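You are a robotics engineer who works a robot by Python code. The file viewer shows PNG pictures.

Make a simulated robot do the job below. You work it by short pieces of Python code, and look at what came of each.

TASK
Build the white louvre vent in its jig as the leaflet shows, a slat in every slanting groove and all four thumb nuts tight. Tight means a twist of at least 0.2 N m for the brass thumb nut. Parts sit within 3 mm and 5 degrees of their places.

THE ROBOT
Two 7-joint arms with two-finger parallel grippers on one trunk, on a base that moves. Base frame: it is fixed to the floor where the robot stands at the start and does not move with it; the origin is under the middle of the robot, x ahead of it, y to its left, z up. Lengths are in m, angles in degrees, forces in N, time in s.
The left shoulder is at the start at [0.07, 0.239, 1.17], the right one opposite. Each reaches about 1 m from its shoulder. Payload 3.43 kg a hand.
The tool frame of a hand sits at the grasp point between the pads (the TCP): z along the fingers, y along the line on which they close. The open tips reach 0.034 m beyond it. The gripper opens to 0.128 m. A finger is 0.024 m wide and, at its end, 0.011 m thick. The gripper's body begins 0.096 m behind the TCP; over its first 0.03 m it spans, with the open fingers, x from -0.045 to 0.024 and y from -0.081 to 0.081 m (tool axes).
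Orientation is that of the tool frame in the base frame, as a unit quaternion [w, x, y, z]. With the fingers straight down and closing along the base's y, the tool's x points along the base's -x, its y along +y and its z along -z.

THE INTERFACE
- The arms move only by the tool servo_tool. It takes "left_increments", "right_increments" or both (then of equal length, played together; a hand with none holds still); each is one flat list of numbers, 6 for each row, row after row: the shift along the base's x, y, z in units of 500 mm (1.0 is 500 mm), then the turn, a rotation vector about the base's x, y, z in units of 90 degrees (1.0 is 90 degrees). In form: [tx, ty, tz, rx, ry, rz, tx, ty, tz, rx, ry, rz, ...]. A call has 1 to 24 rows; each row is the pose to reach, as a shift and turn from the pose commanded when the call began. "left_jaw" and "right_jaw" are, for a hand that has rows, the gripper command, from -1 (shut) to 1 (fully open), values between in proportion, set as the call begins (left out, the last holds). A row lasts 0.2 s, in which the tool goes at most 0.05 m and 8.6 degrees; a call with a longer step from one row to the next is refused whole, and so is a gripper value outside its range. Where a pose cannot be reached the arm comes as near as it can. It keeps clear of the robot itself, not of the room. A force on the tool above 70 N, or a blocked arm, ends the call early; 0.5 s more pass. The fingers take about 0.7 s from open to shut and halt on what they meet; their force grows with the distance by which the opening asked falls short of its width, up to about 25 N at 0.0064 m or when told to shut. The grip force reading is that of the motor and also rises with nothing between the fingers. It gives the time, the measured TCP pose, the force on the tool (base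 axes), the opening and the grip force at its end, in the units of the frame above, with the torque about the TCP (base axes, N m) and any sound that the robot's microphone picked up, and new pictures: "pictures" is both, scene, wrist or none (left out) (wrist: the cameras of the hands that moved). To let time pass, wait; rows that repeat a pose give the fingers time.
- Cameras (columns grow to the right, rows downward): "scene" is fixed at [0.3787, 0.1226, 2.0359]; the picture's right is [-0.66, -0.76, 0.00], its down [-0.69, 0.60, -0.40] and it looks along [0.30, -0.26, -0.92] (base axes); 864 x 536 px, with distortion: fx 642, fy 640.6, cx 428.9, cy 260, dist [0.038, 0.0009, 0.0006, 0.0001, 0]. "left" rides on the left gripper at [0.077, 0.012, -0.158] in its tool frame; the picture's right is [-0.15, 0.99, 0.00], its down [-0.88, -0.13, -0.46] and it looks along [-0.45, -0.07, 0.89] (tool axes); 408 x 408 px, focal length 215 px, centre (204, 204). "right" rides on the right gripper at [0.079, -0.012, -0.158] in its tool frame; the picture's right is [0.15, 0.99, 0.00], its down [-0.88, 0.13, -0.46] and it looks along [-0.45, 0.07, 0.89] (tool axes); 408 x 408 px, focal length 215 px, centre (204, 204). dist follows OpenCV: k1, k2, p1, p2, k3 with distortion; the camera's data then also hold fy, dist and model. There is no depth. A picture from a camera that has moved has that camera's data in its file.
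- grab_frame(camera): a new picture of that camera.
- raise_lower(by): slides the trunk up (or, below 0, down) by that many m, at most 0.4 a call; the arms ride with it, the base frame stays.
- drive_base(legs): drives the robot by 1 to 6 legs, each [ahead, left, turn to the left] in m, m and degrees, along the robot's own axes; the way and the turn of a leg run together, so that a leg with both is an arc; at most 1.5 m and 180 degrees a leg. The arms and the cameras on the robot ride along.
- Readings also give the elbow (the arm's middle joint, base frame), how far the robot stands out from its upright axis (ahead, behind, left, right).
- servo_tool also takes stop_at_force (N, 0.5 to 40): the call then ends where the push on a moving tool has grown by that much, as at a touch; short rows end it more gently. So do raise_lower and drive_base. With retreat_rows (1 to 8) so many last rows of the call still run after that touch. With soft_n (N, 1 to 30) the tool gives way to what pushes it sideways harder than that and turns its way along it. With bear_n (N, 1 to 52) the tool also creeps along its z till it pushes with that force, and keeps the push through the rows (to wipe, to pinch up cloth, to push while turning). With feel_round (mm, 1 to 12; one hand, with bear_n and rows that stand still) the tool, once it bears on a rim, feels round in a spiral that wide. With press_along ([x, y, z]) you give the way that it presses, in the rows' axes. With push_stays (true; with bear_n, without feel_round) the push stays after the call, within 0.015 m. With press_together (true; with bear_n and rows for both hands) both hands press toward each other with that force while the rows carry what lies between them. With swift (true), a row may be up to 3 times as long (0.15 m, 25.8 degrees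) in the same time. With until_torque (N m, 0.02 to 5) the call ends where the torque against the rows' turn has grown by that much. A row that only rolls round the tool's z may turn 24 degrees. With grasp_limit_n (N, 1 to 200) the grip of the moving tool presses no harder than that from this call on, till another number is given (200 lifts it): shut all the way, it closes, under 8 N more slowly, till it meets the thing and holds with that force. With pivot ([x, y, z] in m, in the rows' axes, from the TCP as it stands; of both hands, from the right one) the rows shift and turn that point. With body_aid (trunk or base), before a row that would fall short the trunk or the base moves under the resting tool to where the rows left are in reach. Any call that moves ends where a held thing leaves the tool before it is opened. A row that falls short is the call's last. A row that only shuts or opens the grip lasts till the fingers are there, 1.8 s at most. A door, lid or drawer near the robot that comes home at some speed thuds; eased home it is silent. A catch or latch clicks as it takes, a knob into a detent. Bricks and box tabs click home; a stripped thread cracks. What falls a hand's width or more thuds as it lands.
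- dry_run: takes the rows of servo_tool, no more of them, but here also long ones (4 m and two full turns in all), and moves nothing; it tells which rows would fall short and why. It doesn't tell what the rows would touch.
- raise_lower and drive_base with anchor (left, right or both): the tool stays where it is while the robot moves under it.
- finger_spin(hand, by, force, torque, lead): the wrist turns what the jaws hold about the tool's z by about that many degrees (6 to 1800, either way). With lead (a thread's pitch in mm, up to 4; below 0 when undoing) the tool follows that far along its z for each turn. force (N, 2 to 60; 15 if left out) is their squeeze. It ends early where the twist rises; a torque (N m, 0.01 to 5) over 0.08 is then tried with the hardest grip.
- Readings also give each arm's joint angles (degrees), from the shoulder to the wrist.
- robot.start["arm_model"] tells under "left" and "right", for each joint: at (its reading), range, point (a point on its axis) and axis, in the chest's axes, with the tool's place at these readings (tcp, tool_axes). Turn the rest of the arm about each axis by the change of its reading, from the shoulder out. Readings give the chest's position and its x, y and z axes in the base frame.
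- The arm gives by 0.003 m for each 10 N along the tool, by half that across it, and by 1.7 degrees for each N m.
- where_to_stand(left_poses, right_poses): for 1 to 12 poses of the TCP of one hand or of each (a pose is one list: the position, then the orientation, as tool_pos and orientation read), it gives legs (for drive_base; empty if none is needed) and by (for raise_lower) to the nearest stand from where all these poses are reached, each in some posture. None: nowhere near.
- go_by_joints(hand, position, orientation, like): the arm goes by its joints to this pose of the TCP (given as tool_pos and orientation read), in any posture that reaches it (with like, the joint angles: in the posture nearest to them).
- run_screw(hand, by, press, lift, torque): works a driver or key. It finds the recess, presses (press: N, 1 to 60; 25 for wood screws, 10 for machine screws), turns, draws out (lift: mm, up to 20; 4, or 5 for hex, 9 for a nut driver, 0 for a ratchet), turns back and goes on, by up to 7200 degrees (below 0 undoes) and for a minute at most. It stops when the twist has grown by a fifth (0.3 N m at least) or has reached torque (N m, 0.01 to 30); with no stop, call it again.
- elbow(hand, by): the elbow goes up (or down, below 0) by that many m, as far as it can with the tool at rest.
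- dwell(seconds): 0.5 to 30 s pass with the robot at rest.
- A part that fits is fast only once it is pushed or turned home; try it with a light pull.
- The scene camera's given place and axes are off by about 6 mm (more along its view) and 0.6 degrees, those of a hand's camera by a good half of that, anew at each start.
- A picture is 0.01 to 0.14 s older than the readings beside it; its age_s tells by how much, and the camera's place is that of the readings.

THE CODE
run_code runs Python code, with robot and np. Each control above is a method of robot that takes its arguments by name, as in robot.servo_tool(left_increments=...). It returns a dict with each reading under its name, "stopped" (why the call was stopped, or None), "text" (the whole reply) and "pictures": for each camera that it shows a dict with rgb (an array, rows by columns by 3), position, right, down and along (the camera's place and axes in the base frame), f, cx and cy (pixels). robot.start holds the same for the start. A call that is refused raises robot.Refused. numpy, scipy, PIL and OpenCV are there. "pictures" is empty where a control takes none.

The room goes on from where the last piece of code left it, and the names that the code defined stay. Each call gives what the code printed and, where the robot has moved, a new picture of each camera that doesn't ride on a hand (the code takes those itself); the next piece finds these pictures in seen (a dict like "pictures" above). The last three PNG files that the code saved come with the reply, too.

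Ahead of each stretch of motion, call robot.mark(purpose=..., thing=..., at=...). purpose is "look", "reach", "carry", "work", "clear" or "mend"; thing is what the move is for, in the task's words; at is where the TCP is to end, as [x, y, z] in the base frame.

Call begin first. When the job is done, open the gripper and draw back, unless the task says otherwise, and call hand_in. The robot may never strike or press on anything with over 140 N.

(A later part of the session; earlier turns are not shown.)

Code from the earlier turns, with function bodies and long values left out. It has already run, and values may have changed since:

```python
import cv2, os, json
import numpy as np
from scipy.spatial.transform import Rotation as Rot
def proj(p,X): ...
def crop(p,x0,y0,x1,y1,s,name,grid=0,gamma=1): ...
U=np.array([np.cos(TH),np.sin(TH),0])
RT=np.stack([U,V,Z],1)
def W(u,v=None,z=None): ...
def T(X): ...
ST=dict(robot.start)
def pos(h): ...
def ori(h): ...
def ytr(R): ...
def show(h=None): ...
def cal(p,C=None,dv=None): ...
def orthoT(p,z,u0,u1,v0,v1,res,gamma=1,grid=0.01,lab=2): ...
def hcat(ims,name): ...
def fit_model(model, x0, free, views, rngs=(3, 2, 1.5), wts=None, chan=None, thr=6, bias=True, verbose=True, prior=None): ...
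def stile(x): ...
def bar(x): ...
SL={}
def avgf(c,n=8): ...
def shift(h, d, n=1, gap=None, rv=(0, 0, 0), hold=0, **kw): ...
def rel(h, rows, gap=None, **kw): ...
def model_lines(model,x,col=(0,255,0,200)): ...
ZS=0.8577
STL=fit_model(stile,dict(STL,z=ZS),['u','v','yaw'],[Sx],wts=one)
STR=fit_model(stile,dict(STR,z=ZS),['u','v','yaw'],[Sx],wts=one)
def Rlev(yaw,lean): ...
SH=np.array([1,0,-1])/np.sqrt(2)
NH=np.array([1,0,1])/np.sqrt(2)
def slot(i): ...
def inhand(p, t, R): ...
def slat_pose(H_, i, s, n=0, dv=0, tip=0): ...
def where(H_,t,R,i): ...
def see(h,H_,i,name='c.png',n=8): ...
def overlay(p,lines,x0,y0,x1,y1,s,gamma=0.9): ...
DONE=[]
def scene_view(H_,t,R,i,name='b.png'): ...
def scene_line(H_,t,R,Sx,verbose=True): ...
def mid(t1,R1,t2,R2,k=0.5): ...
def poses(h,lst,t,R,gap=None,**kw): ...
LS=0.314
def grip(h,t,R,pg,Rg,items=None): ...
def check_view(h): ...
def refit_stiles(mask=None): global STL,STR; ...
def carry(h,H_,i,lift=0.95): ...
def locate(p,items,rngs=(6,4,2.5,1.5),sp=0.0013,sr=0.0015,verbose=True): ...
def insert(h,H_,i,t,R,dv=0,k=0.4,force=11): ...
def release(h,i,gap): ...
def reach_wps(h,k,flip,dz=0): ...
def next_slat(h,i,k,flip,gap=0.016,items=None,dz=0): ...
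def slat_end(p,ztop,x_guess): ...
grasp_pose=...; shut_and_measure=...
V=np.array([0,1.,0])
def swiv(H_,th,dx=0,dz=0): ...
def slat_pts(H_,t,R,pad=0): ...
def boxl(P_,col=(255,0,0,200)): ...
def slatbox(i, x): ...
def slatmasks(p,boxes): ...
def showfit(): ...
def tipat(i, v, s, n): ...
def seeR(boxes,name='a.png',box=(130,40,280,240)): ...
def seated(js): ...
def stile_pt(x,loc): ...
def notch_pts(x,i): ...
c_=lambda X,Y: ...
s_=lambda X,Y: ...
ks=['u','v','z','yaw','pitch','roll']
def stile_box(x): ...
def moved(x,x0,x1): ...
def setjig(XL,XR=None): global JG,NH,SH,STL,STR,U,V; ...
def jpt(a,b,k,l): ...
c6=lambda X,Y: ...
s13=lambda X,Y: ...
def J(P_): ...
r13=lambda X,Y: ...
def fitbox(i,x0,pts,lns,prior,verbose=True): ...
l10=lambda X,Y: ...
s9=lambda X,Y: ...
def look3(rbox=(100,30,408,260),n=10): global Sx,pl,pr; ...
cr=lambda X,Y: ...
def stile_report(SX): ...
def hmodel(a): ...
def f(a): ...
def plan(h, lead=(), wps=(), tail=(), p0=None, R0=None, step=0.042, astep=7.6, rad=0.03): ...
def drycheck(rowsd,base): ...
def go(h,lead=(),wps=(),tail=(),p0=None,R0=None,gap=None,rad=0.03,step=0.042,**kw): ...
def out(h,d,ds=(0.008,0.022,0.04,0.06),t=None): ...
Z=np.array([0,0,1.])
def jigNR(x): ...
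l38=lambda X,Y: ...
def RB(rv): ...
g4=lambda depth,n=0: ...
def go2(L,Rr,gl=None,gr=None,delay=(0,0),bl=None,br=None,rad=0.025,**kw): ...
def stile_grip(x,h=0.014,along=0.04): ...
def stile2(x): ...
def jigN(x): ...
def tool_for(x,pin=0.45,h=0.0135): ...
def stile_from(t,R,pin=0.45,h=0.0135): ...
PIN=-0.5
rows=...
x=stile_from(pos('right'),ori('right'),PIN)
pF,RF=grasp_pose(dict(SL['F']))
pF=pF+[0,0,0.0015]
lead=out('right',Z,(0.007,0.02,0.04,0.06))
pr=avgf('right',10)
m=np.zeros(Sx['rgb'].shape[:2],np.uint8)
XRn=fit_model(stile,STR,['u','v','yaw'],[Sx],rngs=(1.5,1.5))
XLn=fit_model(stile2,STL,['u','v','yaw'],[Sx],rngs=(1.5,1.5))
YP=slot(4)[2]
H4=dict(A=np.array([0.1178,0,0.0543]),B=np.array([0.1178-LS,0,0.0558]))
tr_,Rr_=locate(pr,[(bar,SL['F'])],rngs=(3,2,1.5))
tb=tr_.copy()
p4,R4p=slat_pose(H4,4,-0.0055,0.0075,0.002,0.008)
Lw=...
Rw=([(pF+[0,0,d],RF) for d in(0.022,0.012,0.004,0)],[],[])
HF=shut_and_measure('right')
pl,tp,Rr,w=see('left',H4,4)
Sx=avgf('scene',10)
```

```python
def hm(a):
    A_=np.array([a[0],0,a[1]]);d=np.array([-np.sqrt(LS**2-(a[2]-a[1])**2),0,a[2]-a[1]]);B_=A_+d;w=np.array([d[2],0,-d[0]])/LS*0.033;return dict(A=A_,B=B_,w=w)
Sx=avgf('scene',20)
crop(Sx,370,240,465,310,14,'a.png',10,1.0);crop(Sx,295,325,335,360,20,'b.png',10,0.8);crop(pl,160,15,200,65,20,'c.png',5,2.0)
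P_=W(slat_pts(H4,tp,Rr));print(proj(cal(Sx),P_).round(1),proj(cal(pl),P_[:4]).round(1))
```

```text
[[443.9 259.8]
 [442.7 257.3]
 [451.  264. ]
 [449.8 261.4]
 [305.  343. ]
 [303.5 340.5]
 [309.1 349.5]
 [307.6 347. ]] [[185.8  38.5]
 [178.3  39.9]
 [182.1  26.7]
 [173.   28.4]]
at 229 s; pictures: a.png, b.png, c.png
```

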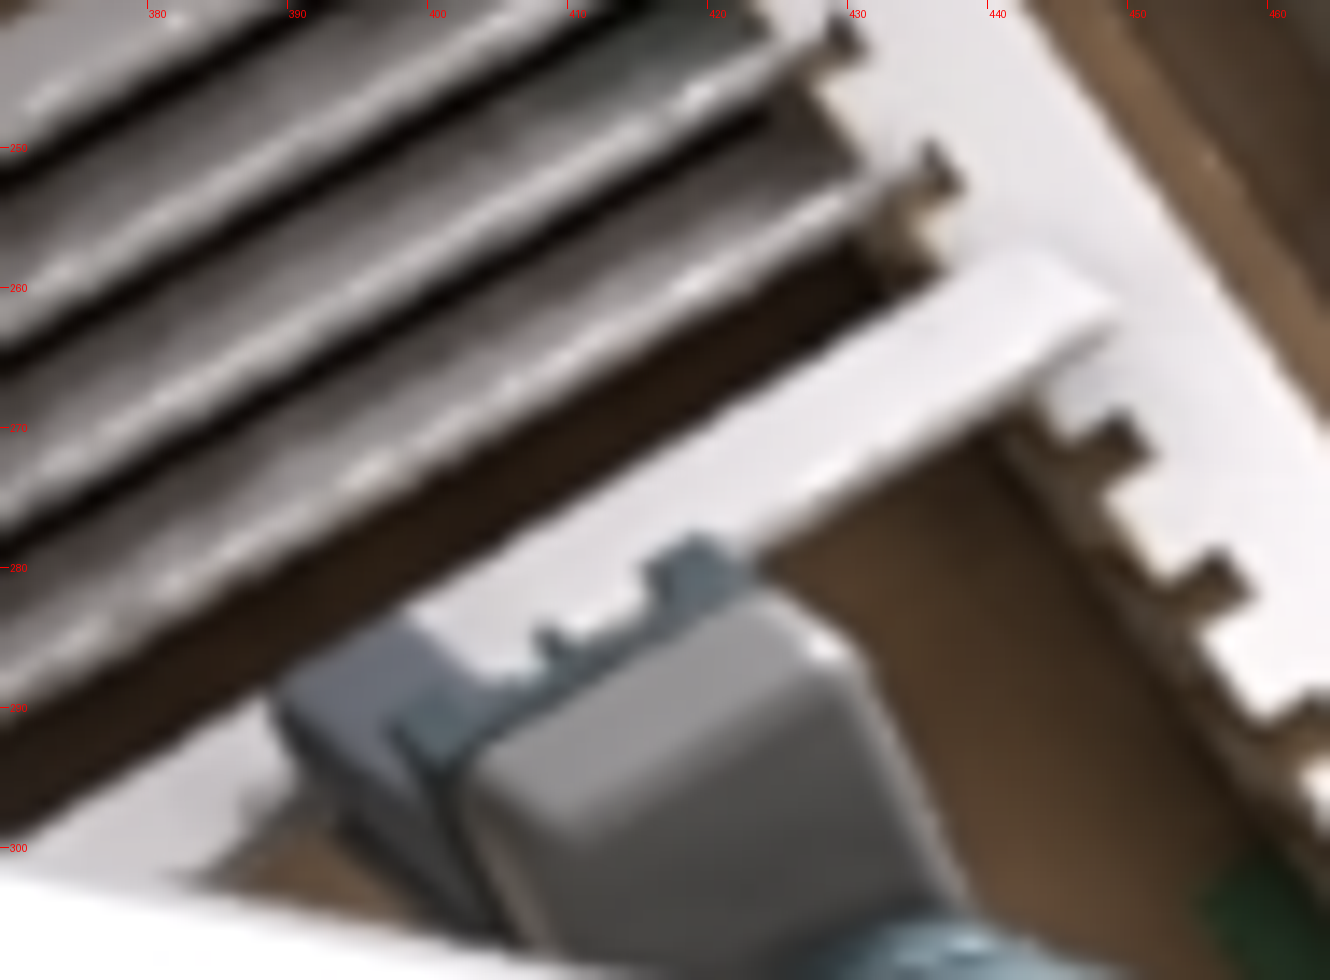

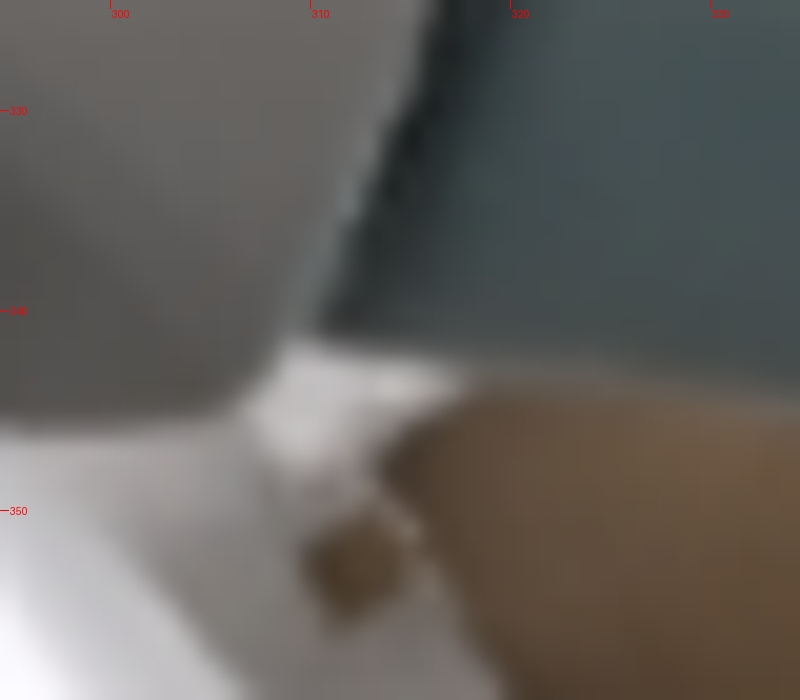

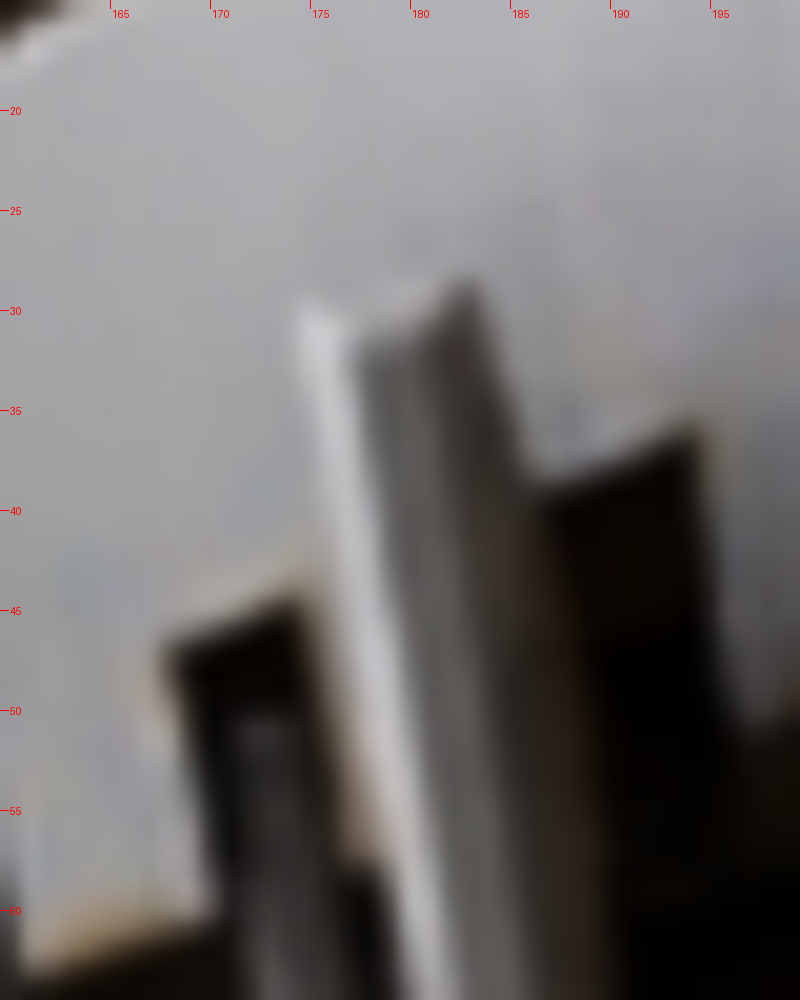

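```python
H4=hm([0.118,0.0598,0.056]);w=where(H4,tp,Rr,4);scene_line(H4,tp,Rr,Sx)
def slat_pose(H_,i,s,n=0,dv=0,tip=0):
    a,b,yaw=slot(i);R=Rlev(yaw,45);Rb=RT.T@R
    ang=np.arctan2(H_['A'][2]-H_['B'][2]-tip,LS);Rb=Rb@Rot.from_euler('y',ang).as_matrix()
    m_=(a+b)/2+s*SH+n*NH+dv*V
    return m_-Rb@((H_['A']+H_['B'])/2),RT@Rb
SEQ2=[(0,-8,3.5,2),(0.3,-7.7,1.6,2),(0.8,-7.3,0,2),(2,-6.5,-1.2,1.8),(4,-6,-1.2,0.8),(5,-5.5,-1.2,-0.6),(5.5,-4,-1.4,-0.9),(6,-1,-1.5,-0.9),(7,3,-1.5,-0.9),(9,7,-1.2,-0.7),(12,12,-0.7,-0.3)]
def sp2(H_,i,sa,sb,n,dv): return slat_pose(H_,i,(sa+sb)/2000,n/1000,dv/1000,(sa-sb)/1000)
def enter(h,H_,i,t,R,k=0.5,force=9):
    robot.mark(purpose='work',thing='slat %d into its grooves'%(i+1),at=list(W(slat_pose(H_,i,0.039)[0])))
    Rb=mid(t,R,t,sp2(H_,i,*SEQ2[0])[1],0)[1]
    poses(h,[sp2(H_,i,*q) for q in SEQ2],t,Rb,stop_at_force=force);show(h)
    M=T(ST[h+'_moment']);F=T(ST[h+'_contact_force']);print('F s,v,n',(np.array([SH,V,NH])@F).round(1),'M s,v,n',(np.array([SH,V,NH])@M).round(2))
    p,t,R,w=see(h,H_,i);Sx=avgf('scene',10);scene_line(H_,t,R,Sx);scene_view(H_,t,R,i);return t,R,w
tp,Rr,w=enter('left',H4,4,tp,Rr)
```

```text
end A: s 3.3 n 6.5 play 0.5  end B: s -8.7 n 6.2 play 2.5
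  scene: n error at A 0.1 at B -0.5 (n=16, med 0.12)
  scene: n error at A 0.7 at B -0.1 (n=19, med 0.99)
left uvz [0.7336 0.0146 0.8921] yaw,tilt,roll [91.2  45.57  0.71] F [ 1.8 -0.4  2.6] M [-0.05 -0.12  0.11] gap 0.0049 g 24.9 
   q [97.3, 14.3, -120.0, 137.9, -142.6, 95.8, 42.1] elbow [0.709 0.278 1.204]
t 231.4 stopped None chest [ 0.224 -0.04   1.166]
F s,v,n [-0.6 -0.4  3.1] M s,v,n [-0.12 -0.12  0.04]
view shift mm [-0.2 -2.2 -0.9] deg [-0.06  0.26 -0.05] bias 0.02 n [65] med 0.12
[0.73264335 0.01252864 0.89059996] [91.36 45.26  0.89]
  end A: s 12.1 n -0.7 play 1.1  end B: s 9.7 n 0.1 play 1.6
  scene: n error at A 2.2 at B -3.4 (n=20, med 0.08)
  scene: n error at A 1.8 at B -1.1 (n=15, med 0.80)
at 231 s; pictures: scene, c.png, b.png
```

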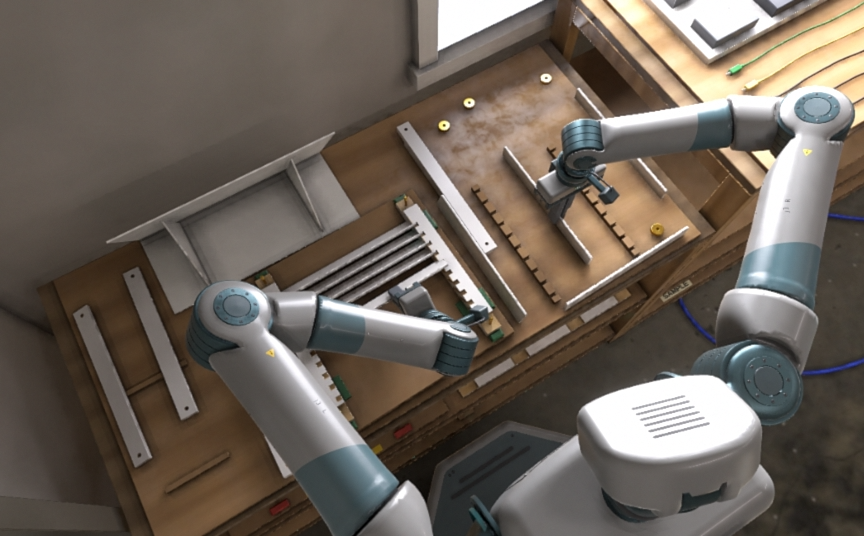

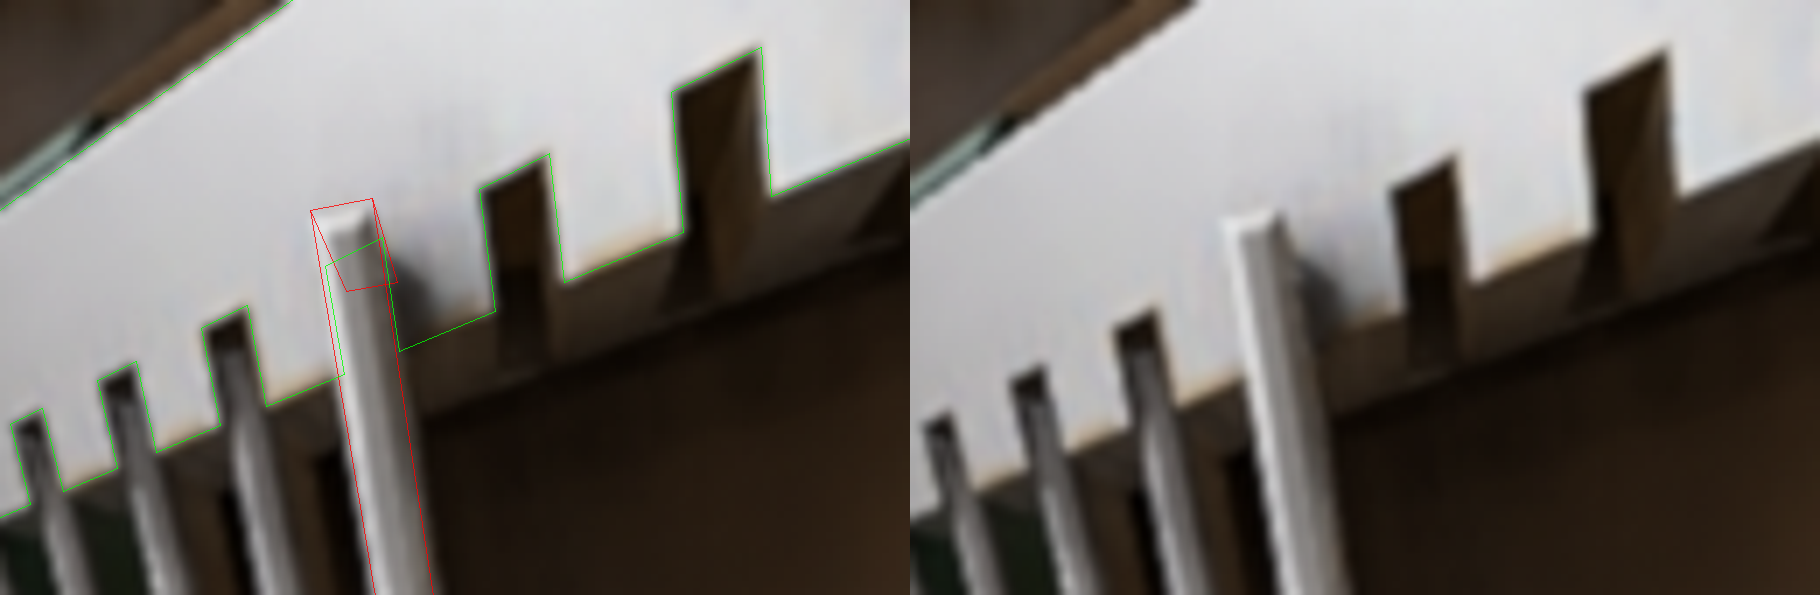

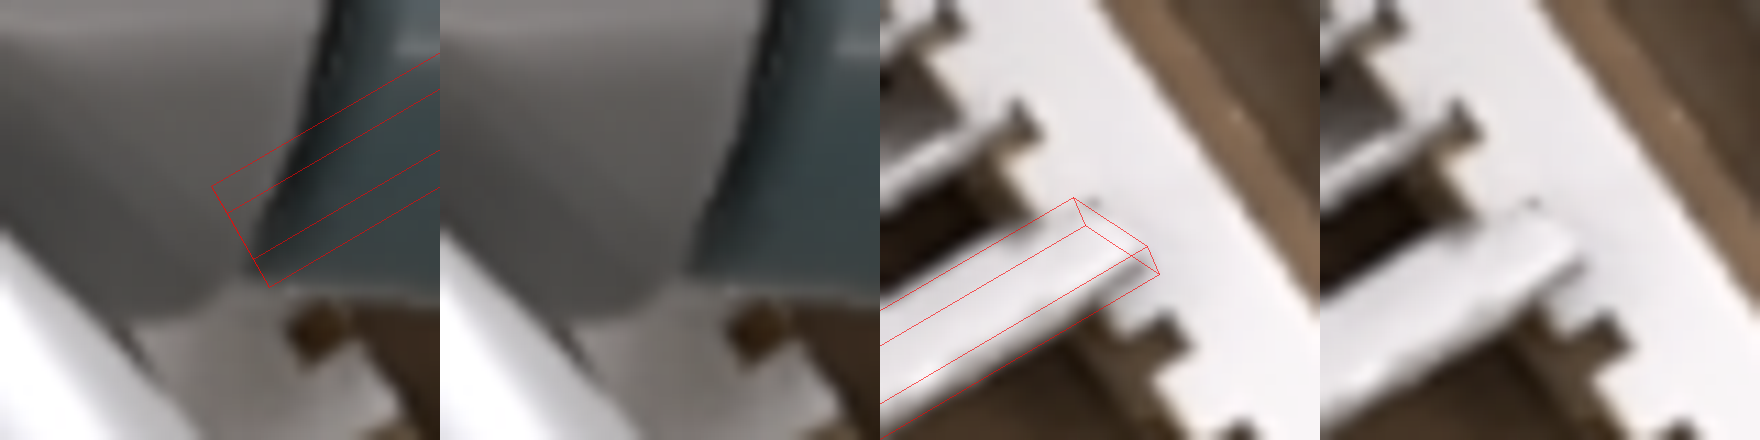

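```python
def home(h,w,force=10):
    s0=np.mean(w[:,0]);p0=pos(h);dv=-(w[0,2]-w[1,2])/2
    ds=[s for s in(0.015,0.02,0.025,0.03,0.034,0.037,0.0395,0.042) if s>s0+0.002]
    rel(h,[((s-s0)*SH+NH*0.0005*min(1,(k+1)/2)+V*np.clip(dv,-0.0005,0.0005),(0,0,0)) for k,s in enumerate(ds)],stop_at_force=force);show(h)
    s=s0+T(pos(h)-p0)@SH;M=T(ST[h+'_moment']);F=T(ST[h+'_contact_force'])
    print('depth mm %.1f'%(s*1000),'F s,v,n',(np.array([SH,V,NH])@F).round(1),'M s,v,n',(np.array([SH,V,NH])@M).round(2));check_view(h);return s
s=home('left',w)
```

```text
>> ["stopped in row 8 (left hand): the force on the tool changed by as much as was asked; the commanded pose now lies on the row's line, as far along as the tool got"]
left uvz [0.7534 0.0171 0.8715] yaw,tilt,roll [90.98 45.32  0.15] F [-0.2  1.8  4.7] M [-0.18 -0.08 -0.06] gap 0.0049 g 24.9 
   q [96.3, 15.4, -121.9, 134.4, -145.4, 91.9, 40.2] elbow [0.709 0.288 1.196]
t 233.9 stopped stopped in row 8 (left hand): the force on the tool changed by as much as was asked; the commanded pose now lies on the row's line, as far along as the tool got chest [ 0.226 -0.04   1.165]
depth mm 39.5 F s,v,n [-3.4  1.8  3.2] M s,v,n [-0.09 -0.08 -0.17]
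at 234 s; pictures: scene, c.png
```

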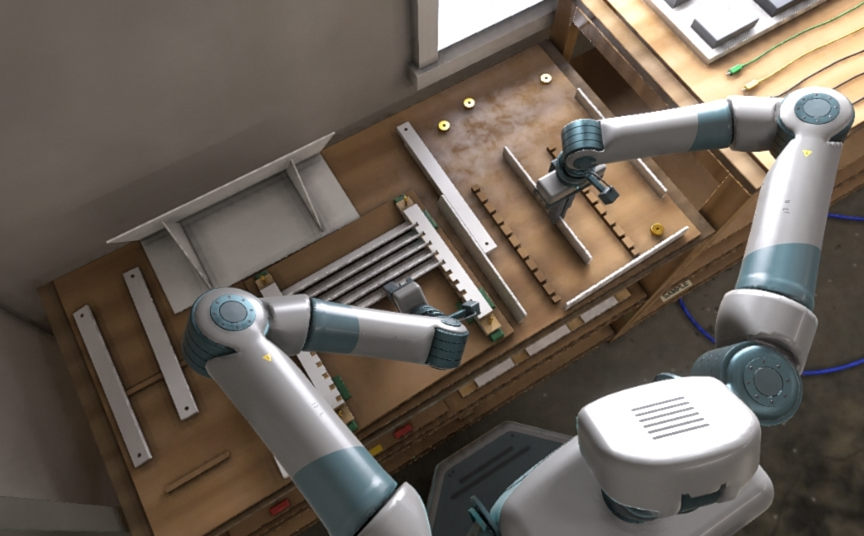

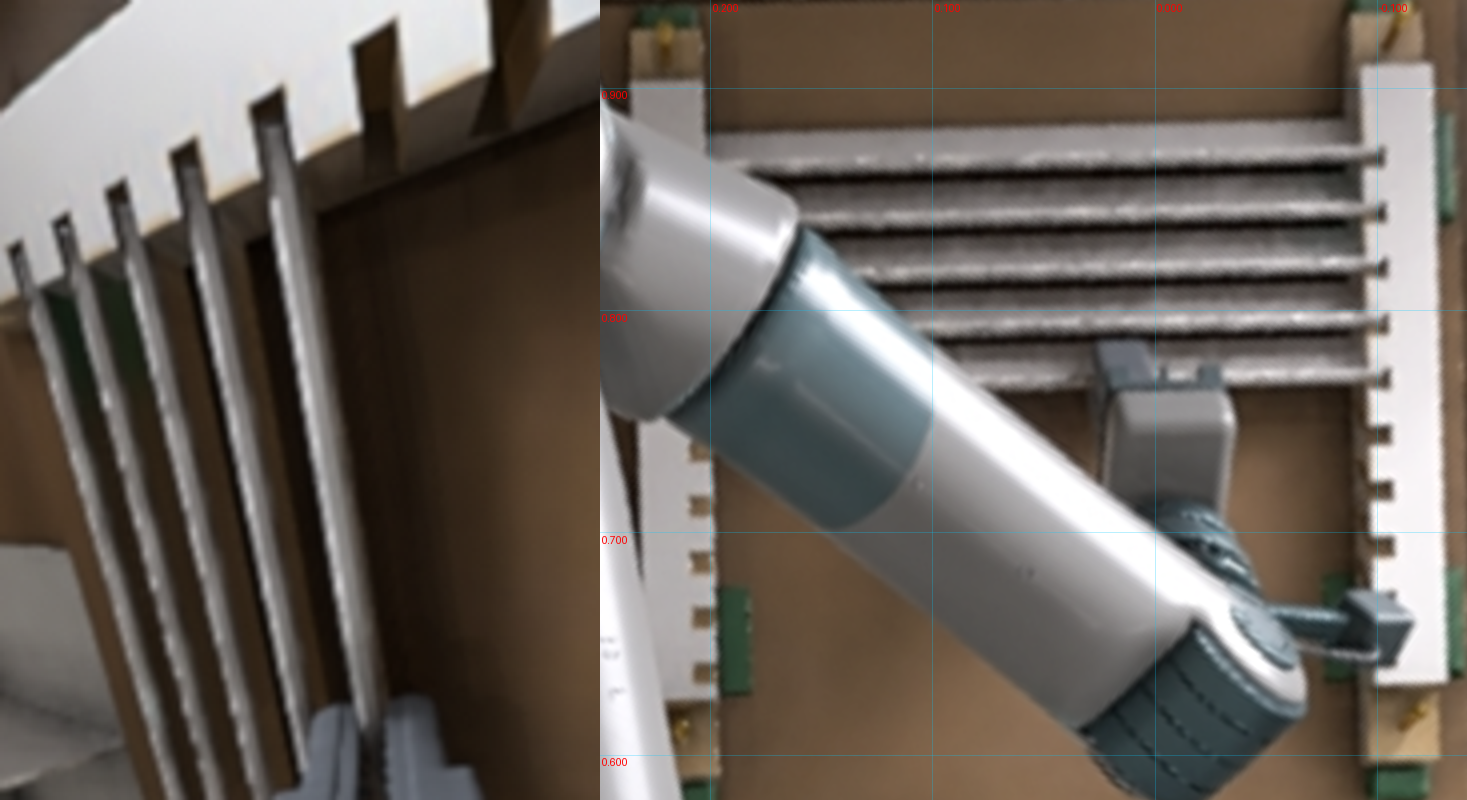

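```python
def let_go(h,i,gap=0.013):
    robot.mark(purpose='clear',thing='slat %d'%(i+1),at=list(W(T(pos(h))-0.04*SH)))
    F=T(ST[h+'_contact_force'])
    shift(h,-np.clip(-F@SH,0,8)*0.0003*SH+np.clip(F@NH,-5,5)*0.00012*NH,gap=gap);DONE.append(i)
    F=T(ST[h+'_contact_force']);print('after opening F s,v,n',(np.array([SH,V,NH])@F).round(1),'gap',ST[h+'_finger_gap'])
def away(h,p,R,y1,back=0.04,side=0.0):
    # straight out along the groove, then up and over to p
    lead=out(h,-SH,np.array([0.12,0.32,0.56,0.8,1])*back);a=lead[-1][0]+0.025*NH+[0.005,0,0.012];b=p+[0,0,0.085];y0=YP;w=[(a,Rlev(y0,41))]
    for f in(0.25,0.5,0.75):w.append((a+(b-a)*f+[0.025*np.sin(np.pi*f),0,0.035*np.sin(np.pi*f)],Rlev(y0+(y1-y0)*f,41*(1-f)**1.3)))
    return lead,w+[(b,R),(p+[0,0,0.05],R)]
Sx=avgf('scene',10)
SL['K']=dict(SL['F'],u=0.783,v=0.2868,yaw=0.15)
pK,RK=grasp_pose(dict(SL['K']),True);pK=pK+[0,0,0.0012]
let_go('left',4)
lead,w=away('left',pK,RK,180.15)
robot.mark(purpose='reach',thing='slat 7',at=list(W(pK)))
go('left',lead,w,[(pK+[0,0,0.036],RK),(pK+[0,0,0.028],RK)],rad=0.02);show('left')
pl=avgf('left',10);Sx=avgf('scene',10);tl_,Rl_=locate(pl,[(stile,STL)]);print(T(tl_),ytr(Rl_))
SL['K']=fit_model(bar,SL['K'],['u','v','yaw'],[pl,Sx],rngs=(3,2,1.5))
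overlay(pl,model_lines(stile,STL)+model_lines(bar,SL['K']),60,0,408,280,4,0.9).save('a.png');orthoT(Sx,ZS,0.58,0.96,-0.14,0.25,0.0004,0.9,0.1,1).save('b.png')
```

```text
after opening F s,v,n [-0.4  0.3 -0.8] gap 0.0129
left uvz [0.8227 0.2872 0.89  ] yaw,tilt,roll [-179.94   -0.49    0.3 ] F [ 1.2 -0.4  0.7] M [ 0.01  0.   -0.02] gap 0.0129 g 0.1 
   q [97.4, 51.3, -106.7, 101.7, -87.6, 78.8, 49.3] elbow [0.581 0.518 1.196]
t 240.3 stopped None chest [ 0.225 -0.039  1.166]
view shift mm [ 2.8  0.2 -2.5] deg [-0.   -0.01  0.03] bias -0.01 n [80] med 0.09
[0.82429632 0.28797245 0.88834167] [-179.97   -0.58    0.24]
{'u': 0.7843, 'v': 0.2863, 'yaw': 0.19} bias [0.51 0.33] n [52, 103] med 0.19
at 240 s; pictures: scene, a.png, b.png
```

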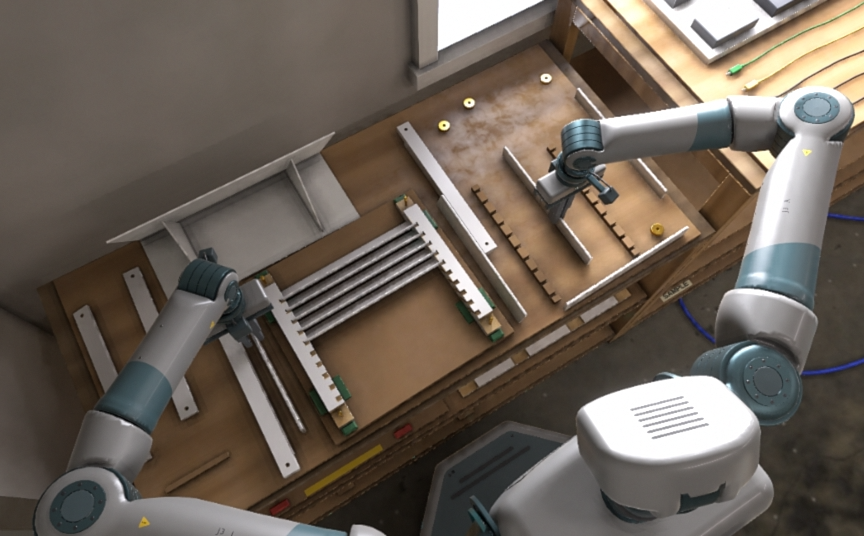

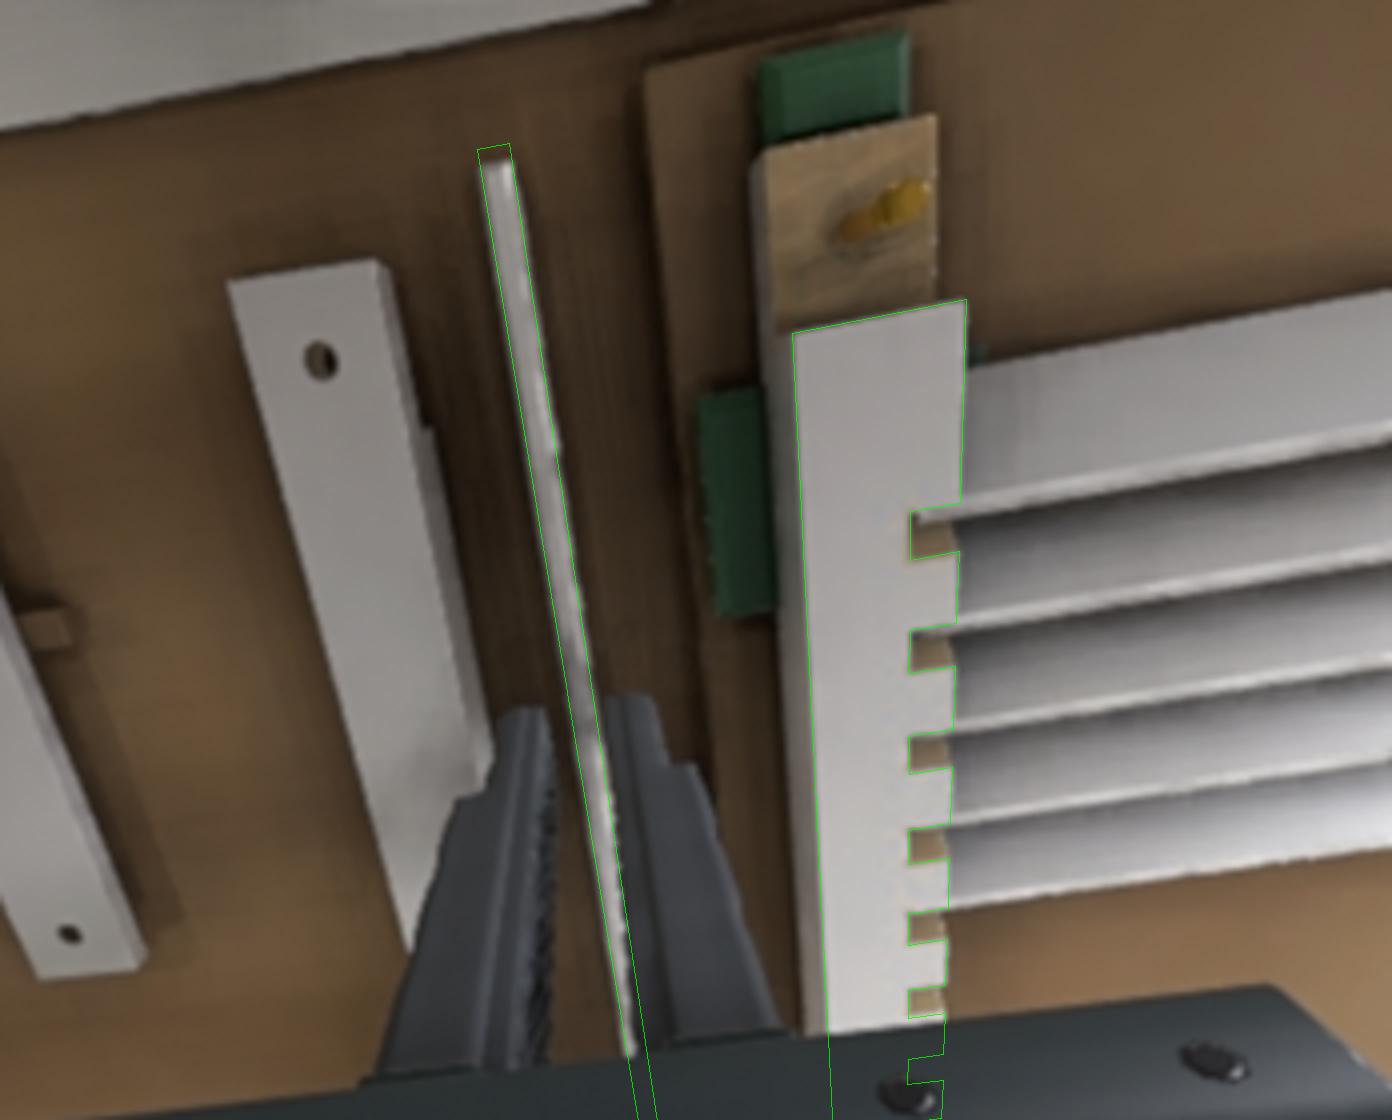

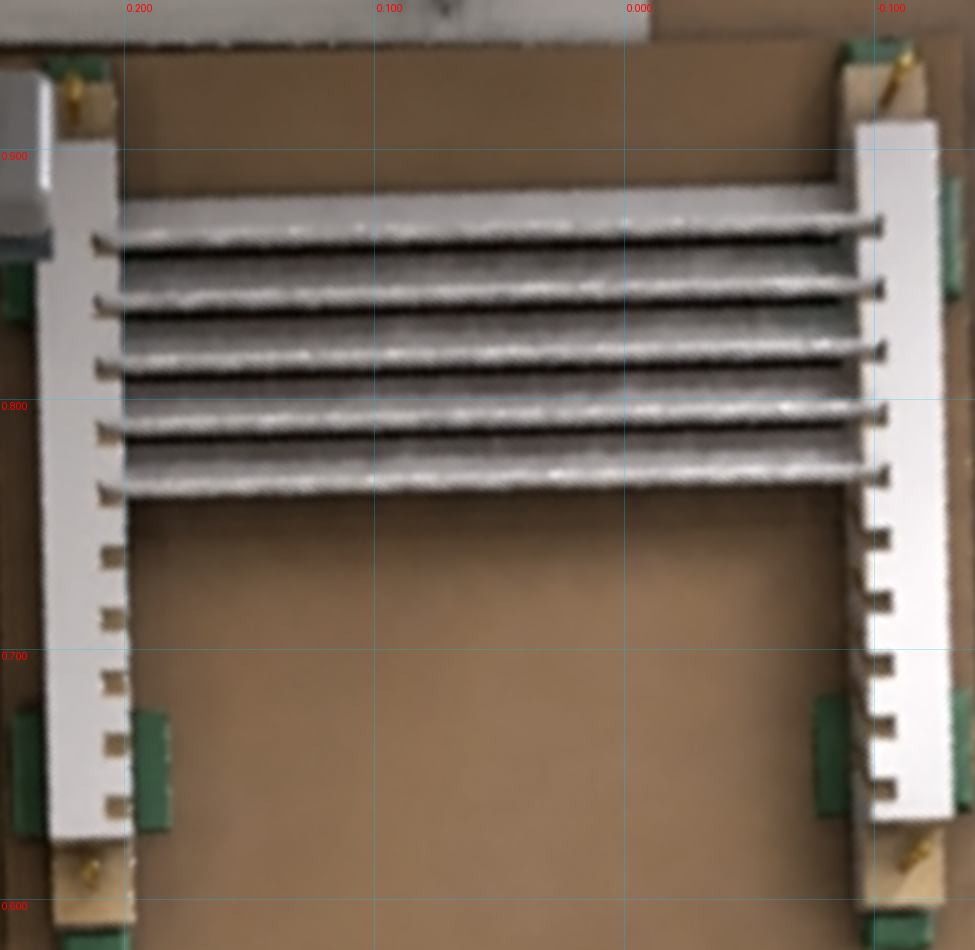

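```python
Sx['mask']=np.zeros(Sx['rgb'].shape[:2],bool);Sx['mask'][265:315,225:272]=True
XRn=fit_model(stile,STR,['u','v','yaw'],[Sx],rngs=(1.5,1.5));XLn=fit_model(stile,STL,['u','v','yaw'],[Sx],rngs=(1.5,1.5));setjig(XLn,XRn);YP=slot(5)[2]
def carry_rows(h,H_,i,lift=0.955):
    t_=T(pos(h));y0,_,r0=ytr(ori(h));y0%=360;y0=y0-360 if y0>270 else y0
    p,R=sp2(H_,i,-1.8,-9.5,7.5,2);lead=out(h,Z,(0.008,0.024,0.048));top=np.array([t_[0],t_[1],lift]);end=p+0.025*NH+[0,0,0.03];w=[(top,None)]
    for k in(0.25,0.5,0.75):w.append((top+(end-top)*k+[0.02*np.sin(np.pi*k),0,0.03*np.sin(np.pi*k)],Rlev(y0+(YP-y0)*k,45*k**1.2)))
    return lead,w+[(end,R),(p+0.02*NH+[0,0,0.003],R)],[(p+0.009*NH,R),(p+0.003*NH,R),(p,R)]
pK,RK=grasp_pose(dict(SL['K'],u=0.7815),True);pK=pK+[0,0,0.0012];tb=tl_.copy();tb[2]=pos('left')[2]
robot.mark(purpose='carry',thing='slat 6 to its grooves',at=list(W(slat_pose(HF,5,0.039)[0])))
go2(([(pK+[0,0,d],RK) for d in(0.02,0.011,0.004,0)],[],[]),carry_rows('right',HF,5),bl=(tb,Rl_),rad=0.015);show()
HK=shut_and_measure('left',[(stile,STL)])
pr,tp,Rr,w=see('right',HF,5);Sx=avgf('scene',10);scene_line(HF,tp,Rr,Sx);scene_view(HF,tp,Rr,5);
```

```text
{'u': 0.7714, 'v': -0.1119, 'yaw': 181.35} bias [0.13] n [143] med 0.09
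{'u': 0.7639, 'v': 0.2168, 'yaw': 1.32} bias [0.19] n [123] med 0.09
left uvz [0.8191 0.2871 0.8626] yaw,tilt,roll [-179.48    0.01   -0.11] F [ 0.2 -0.1 -0.1] M [-0.01  0.03 -0.01] gap 0.0129 g 0.1 
   q [95.4, 51.4, -107.7, 102.5, -89.8, 76.0, 50.9] elbow [0.581 0.518 1.184]
right uvz [0.7051 0.0147 0.9039] yaw,tilt,roll [93.11 44.7   3.17] F [ 0.1  0.2 -0.1] M [0.01 0.03 0.04] gap 0.0049 g 25.2 
   q [103.1, -2.6, -118.2, 131.6, 47.9, -92.5, 50.2] elbow [ 0.71  -0.229  1.246]
t 245.9 stopped None chest [ 0.226 -0.038  1.164]
left uvz [0.817  0.2865 0.862 ] yaw,tilt,roll [-179.59    0.01   -0.11] F [-1.  -0.1  0.9] M [ 0.01  0.09 -0.02] gap 0.0047 g 24.9 
   q [95.3, 51.4, -107.7, 102.7, -89.9, 75.9, 51.0] elbow [0.581 0.518 1.184]
t 246.7 stopped None chest [ 0.226 -0.038  1.164]
view shift mm [ 0.9  0.1 -1.4] deg [-0.01 -0.02 -0.03] bias -0.13 n [72] med 0.09
[0.81992283 0.28617927 0.86128645] [-179.59   -0.05   -0.07]
  end step 56 of level 125 -> 38
end x 0.1188 y0 0.0000 yaw 0.00 top z 0.0192 lead z 0.0520 0.0523
view shift mm [-2.   0.3  0.6] deg [-0.04  0.17 -0.01] bias -0.13 n [67] med 0.13
[0.70427443 0.01180338 0.90378976] [93.06 44.47  3.04]
  end A: s -3.6 n 5.9 play 2.2  end B: s -11.3 n 5.9 play 0.7
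  scene: n error at A 0.5 at B -0.1 (n=42, med 0.08)
  scene: n error at A 2.7 at B 0.6 (n=40, med 1.14)
at 247 s; pictures: scene, a.png, c.png, b.png
```

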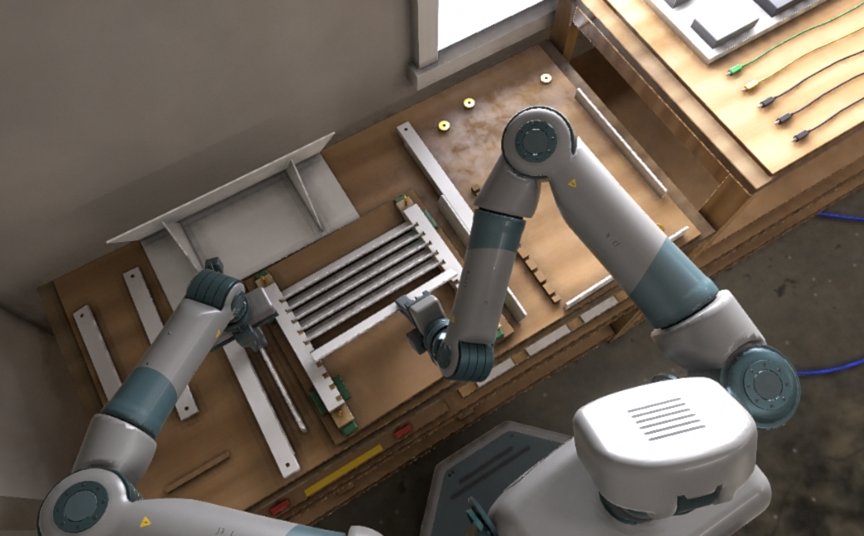

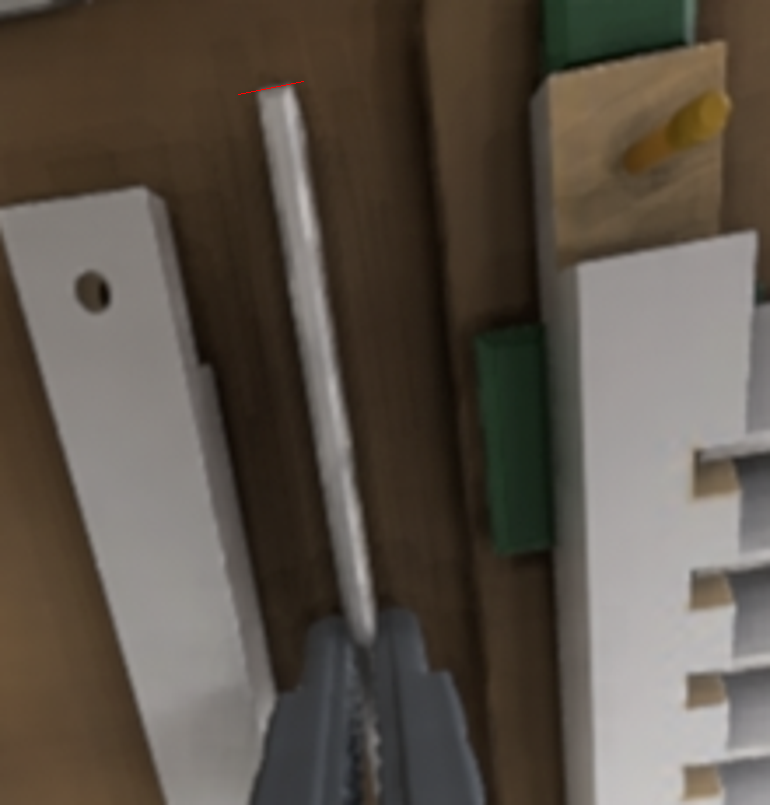

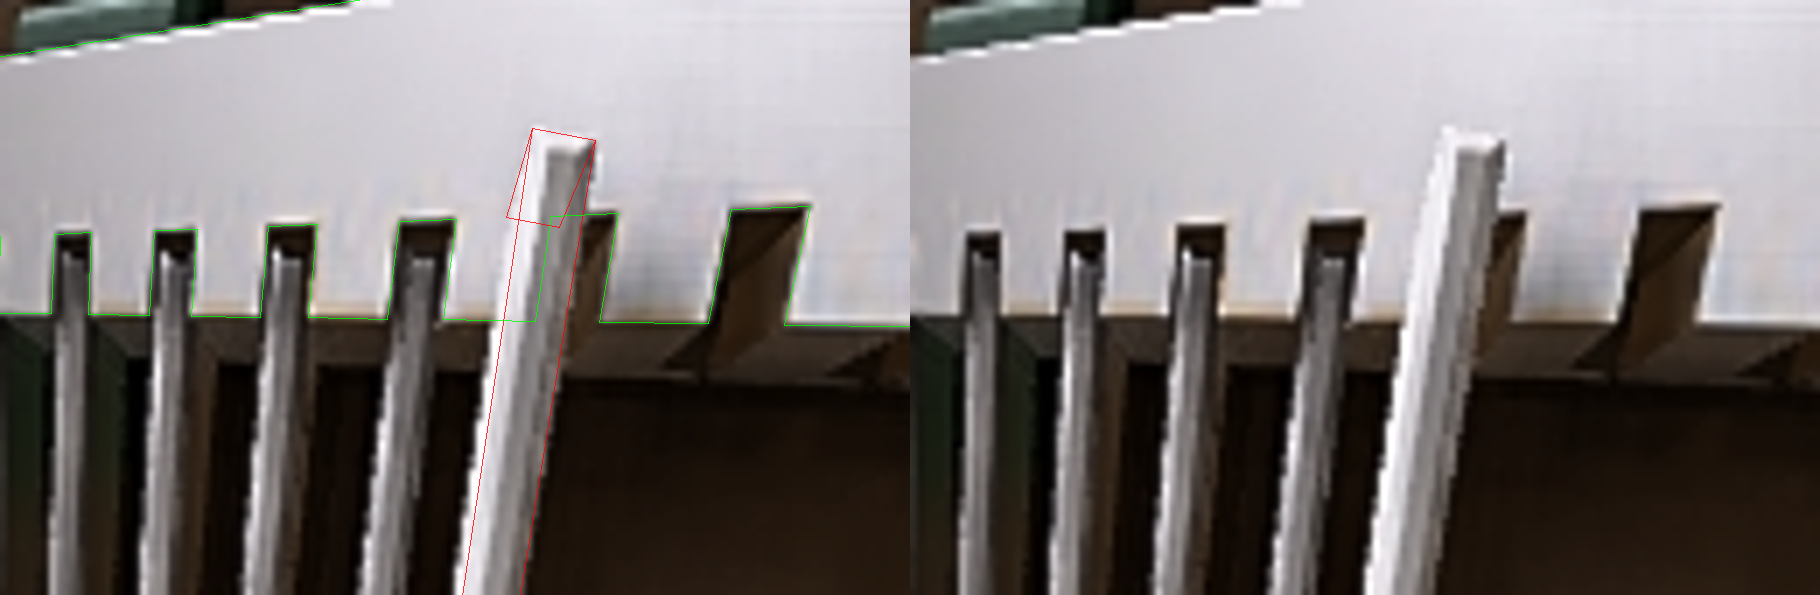

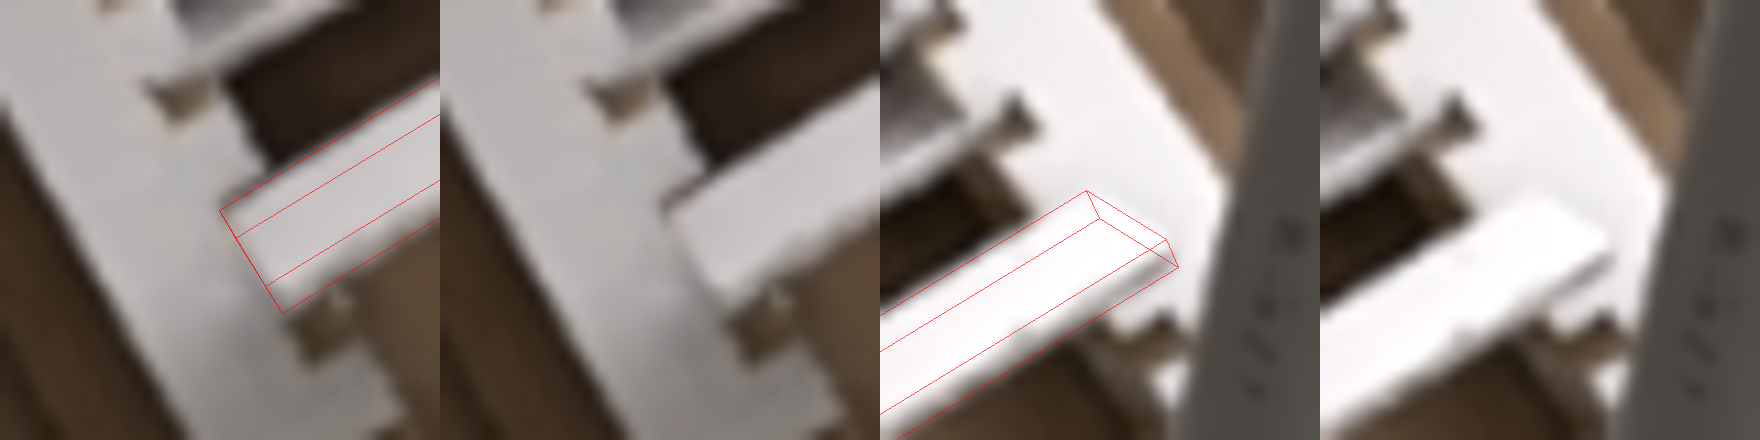

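```python
tp,Rr,w=enter('right',HF,5,tp,Rr)
```

```text
right uvz [0.7128 0.0119 0.8855] yaw,tilt,roll [92.09 45.17  1.57] F [0.3 0.1 0.4] M [ 0.04  0.02 -0.01] gap 0.0049 g 25.2 
   q [101.3, -3.2, -120.1, 129.2, 46.4, -92.5, 49.8] elbow [ 0.714 -0.229  1.231]
t 249.4 stopped None chest [ 0.226 -0.038  1.164]
F s,v,n [-0.1  0.1  0.5] M s,v,n [0.03 0.02 0.02]
view shift mm [-2.  -0.5 -0.5] deg [-0.03  0.04 -0.16] bias -0.10 n [57] med 0.12
[0.71352542 0.01219519 0.88605234] [91.8  45.07  1.45]
  end A: s 13.2 n 0.1 play 1.5  end B: s 11.7 n 0.9 play 1.3
  scene: n error at A 0.4 at B -0.8 (n=42, med 0.08)
  scene: n error at A 1.0 at B -0.1 (n=40, med 0.90)
at 249 s; pictures: scene, c.png, b.png
```

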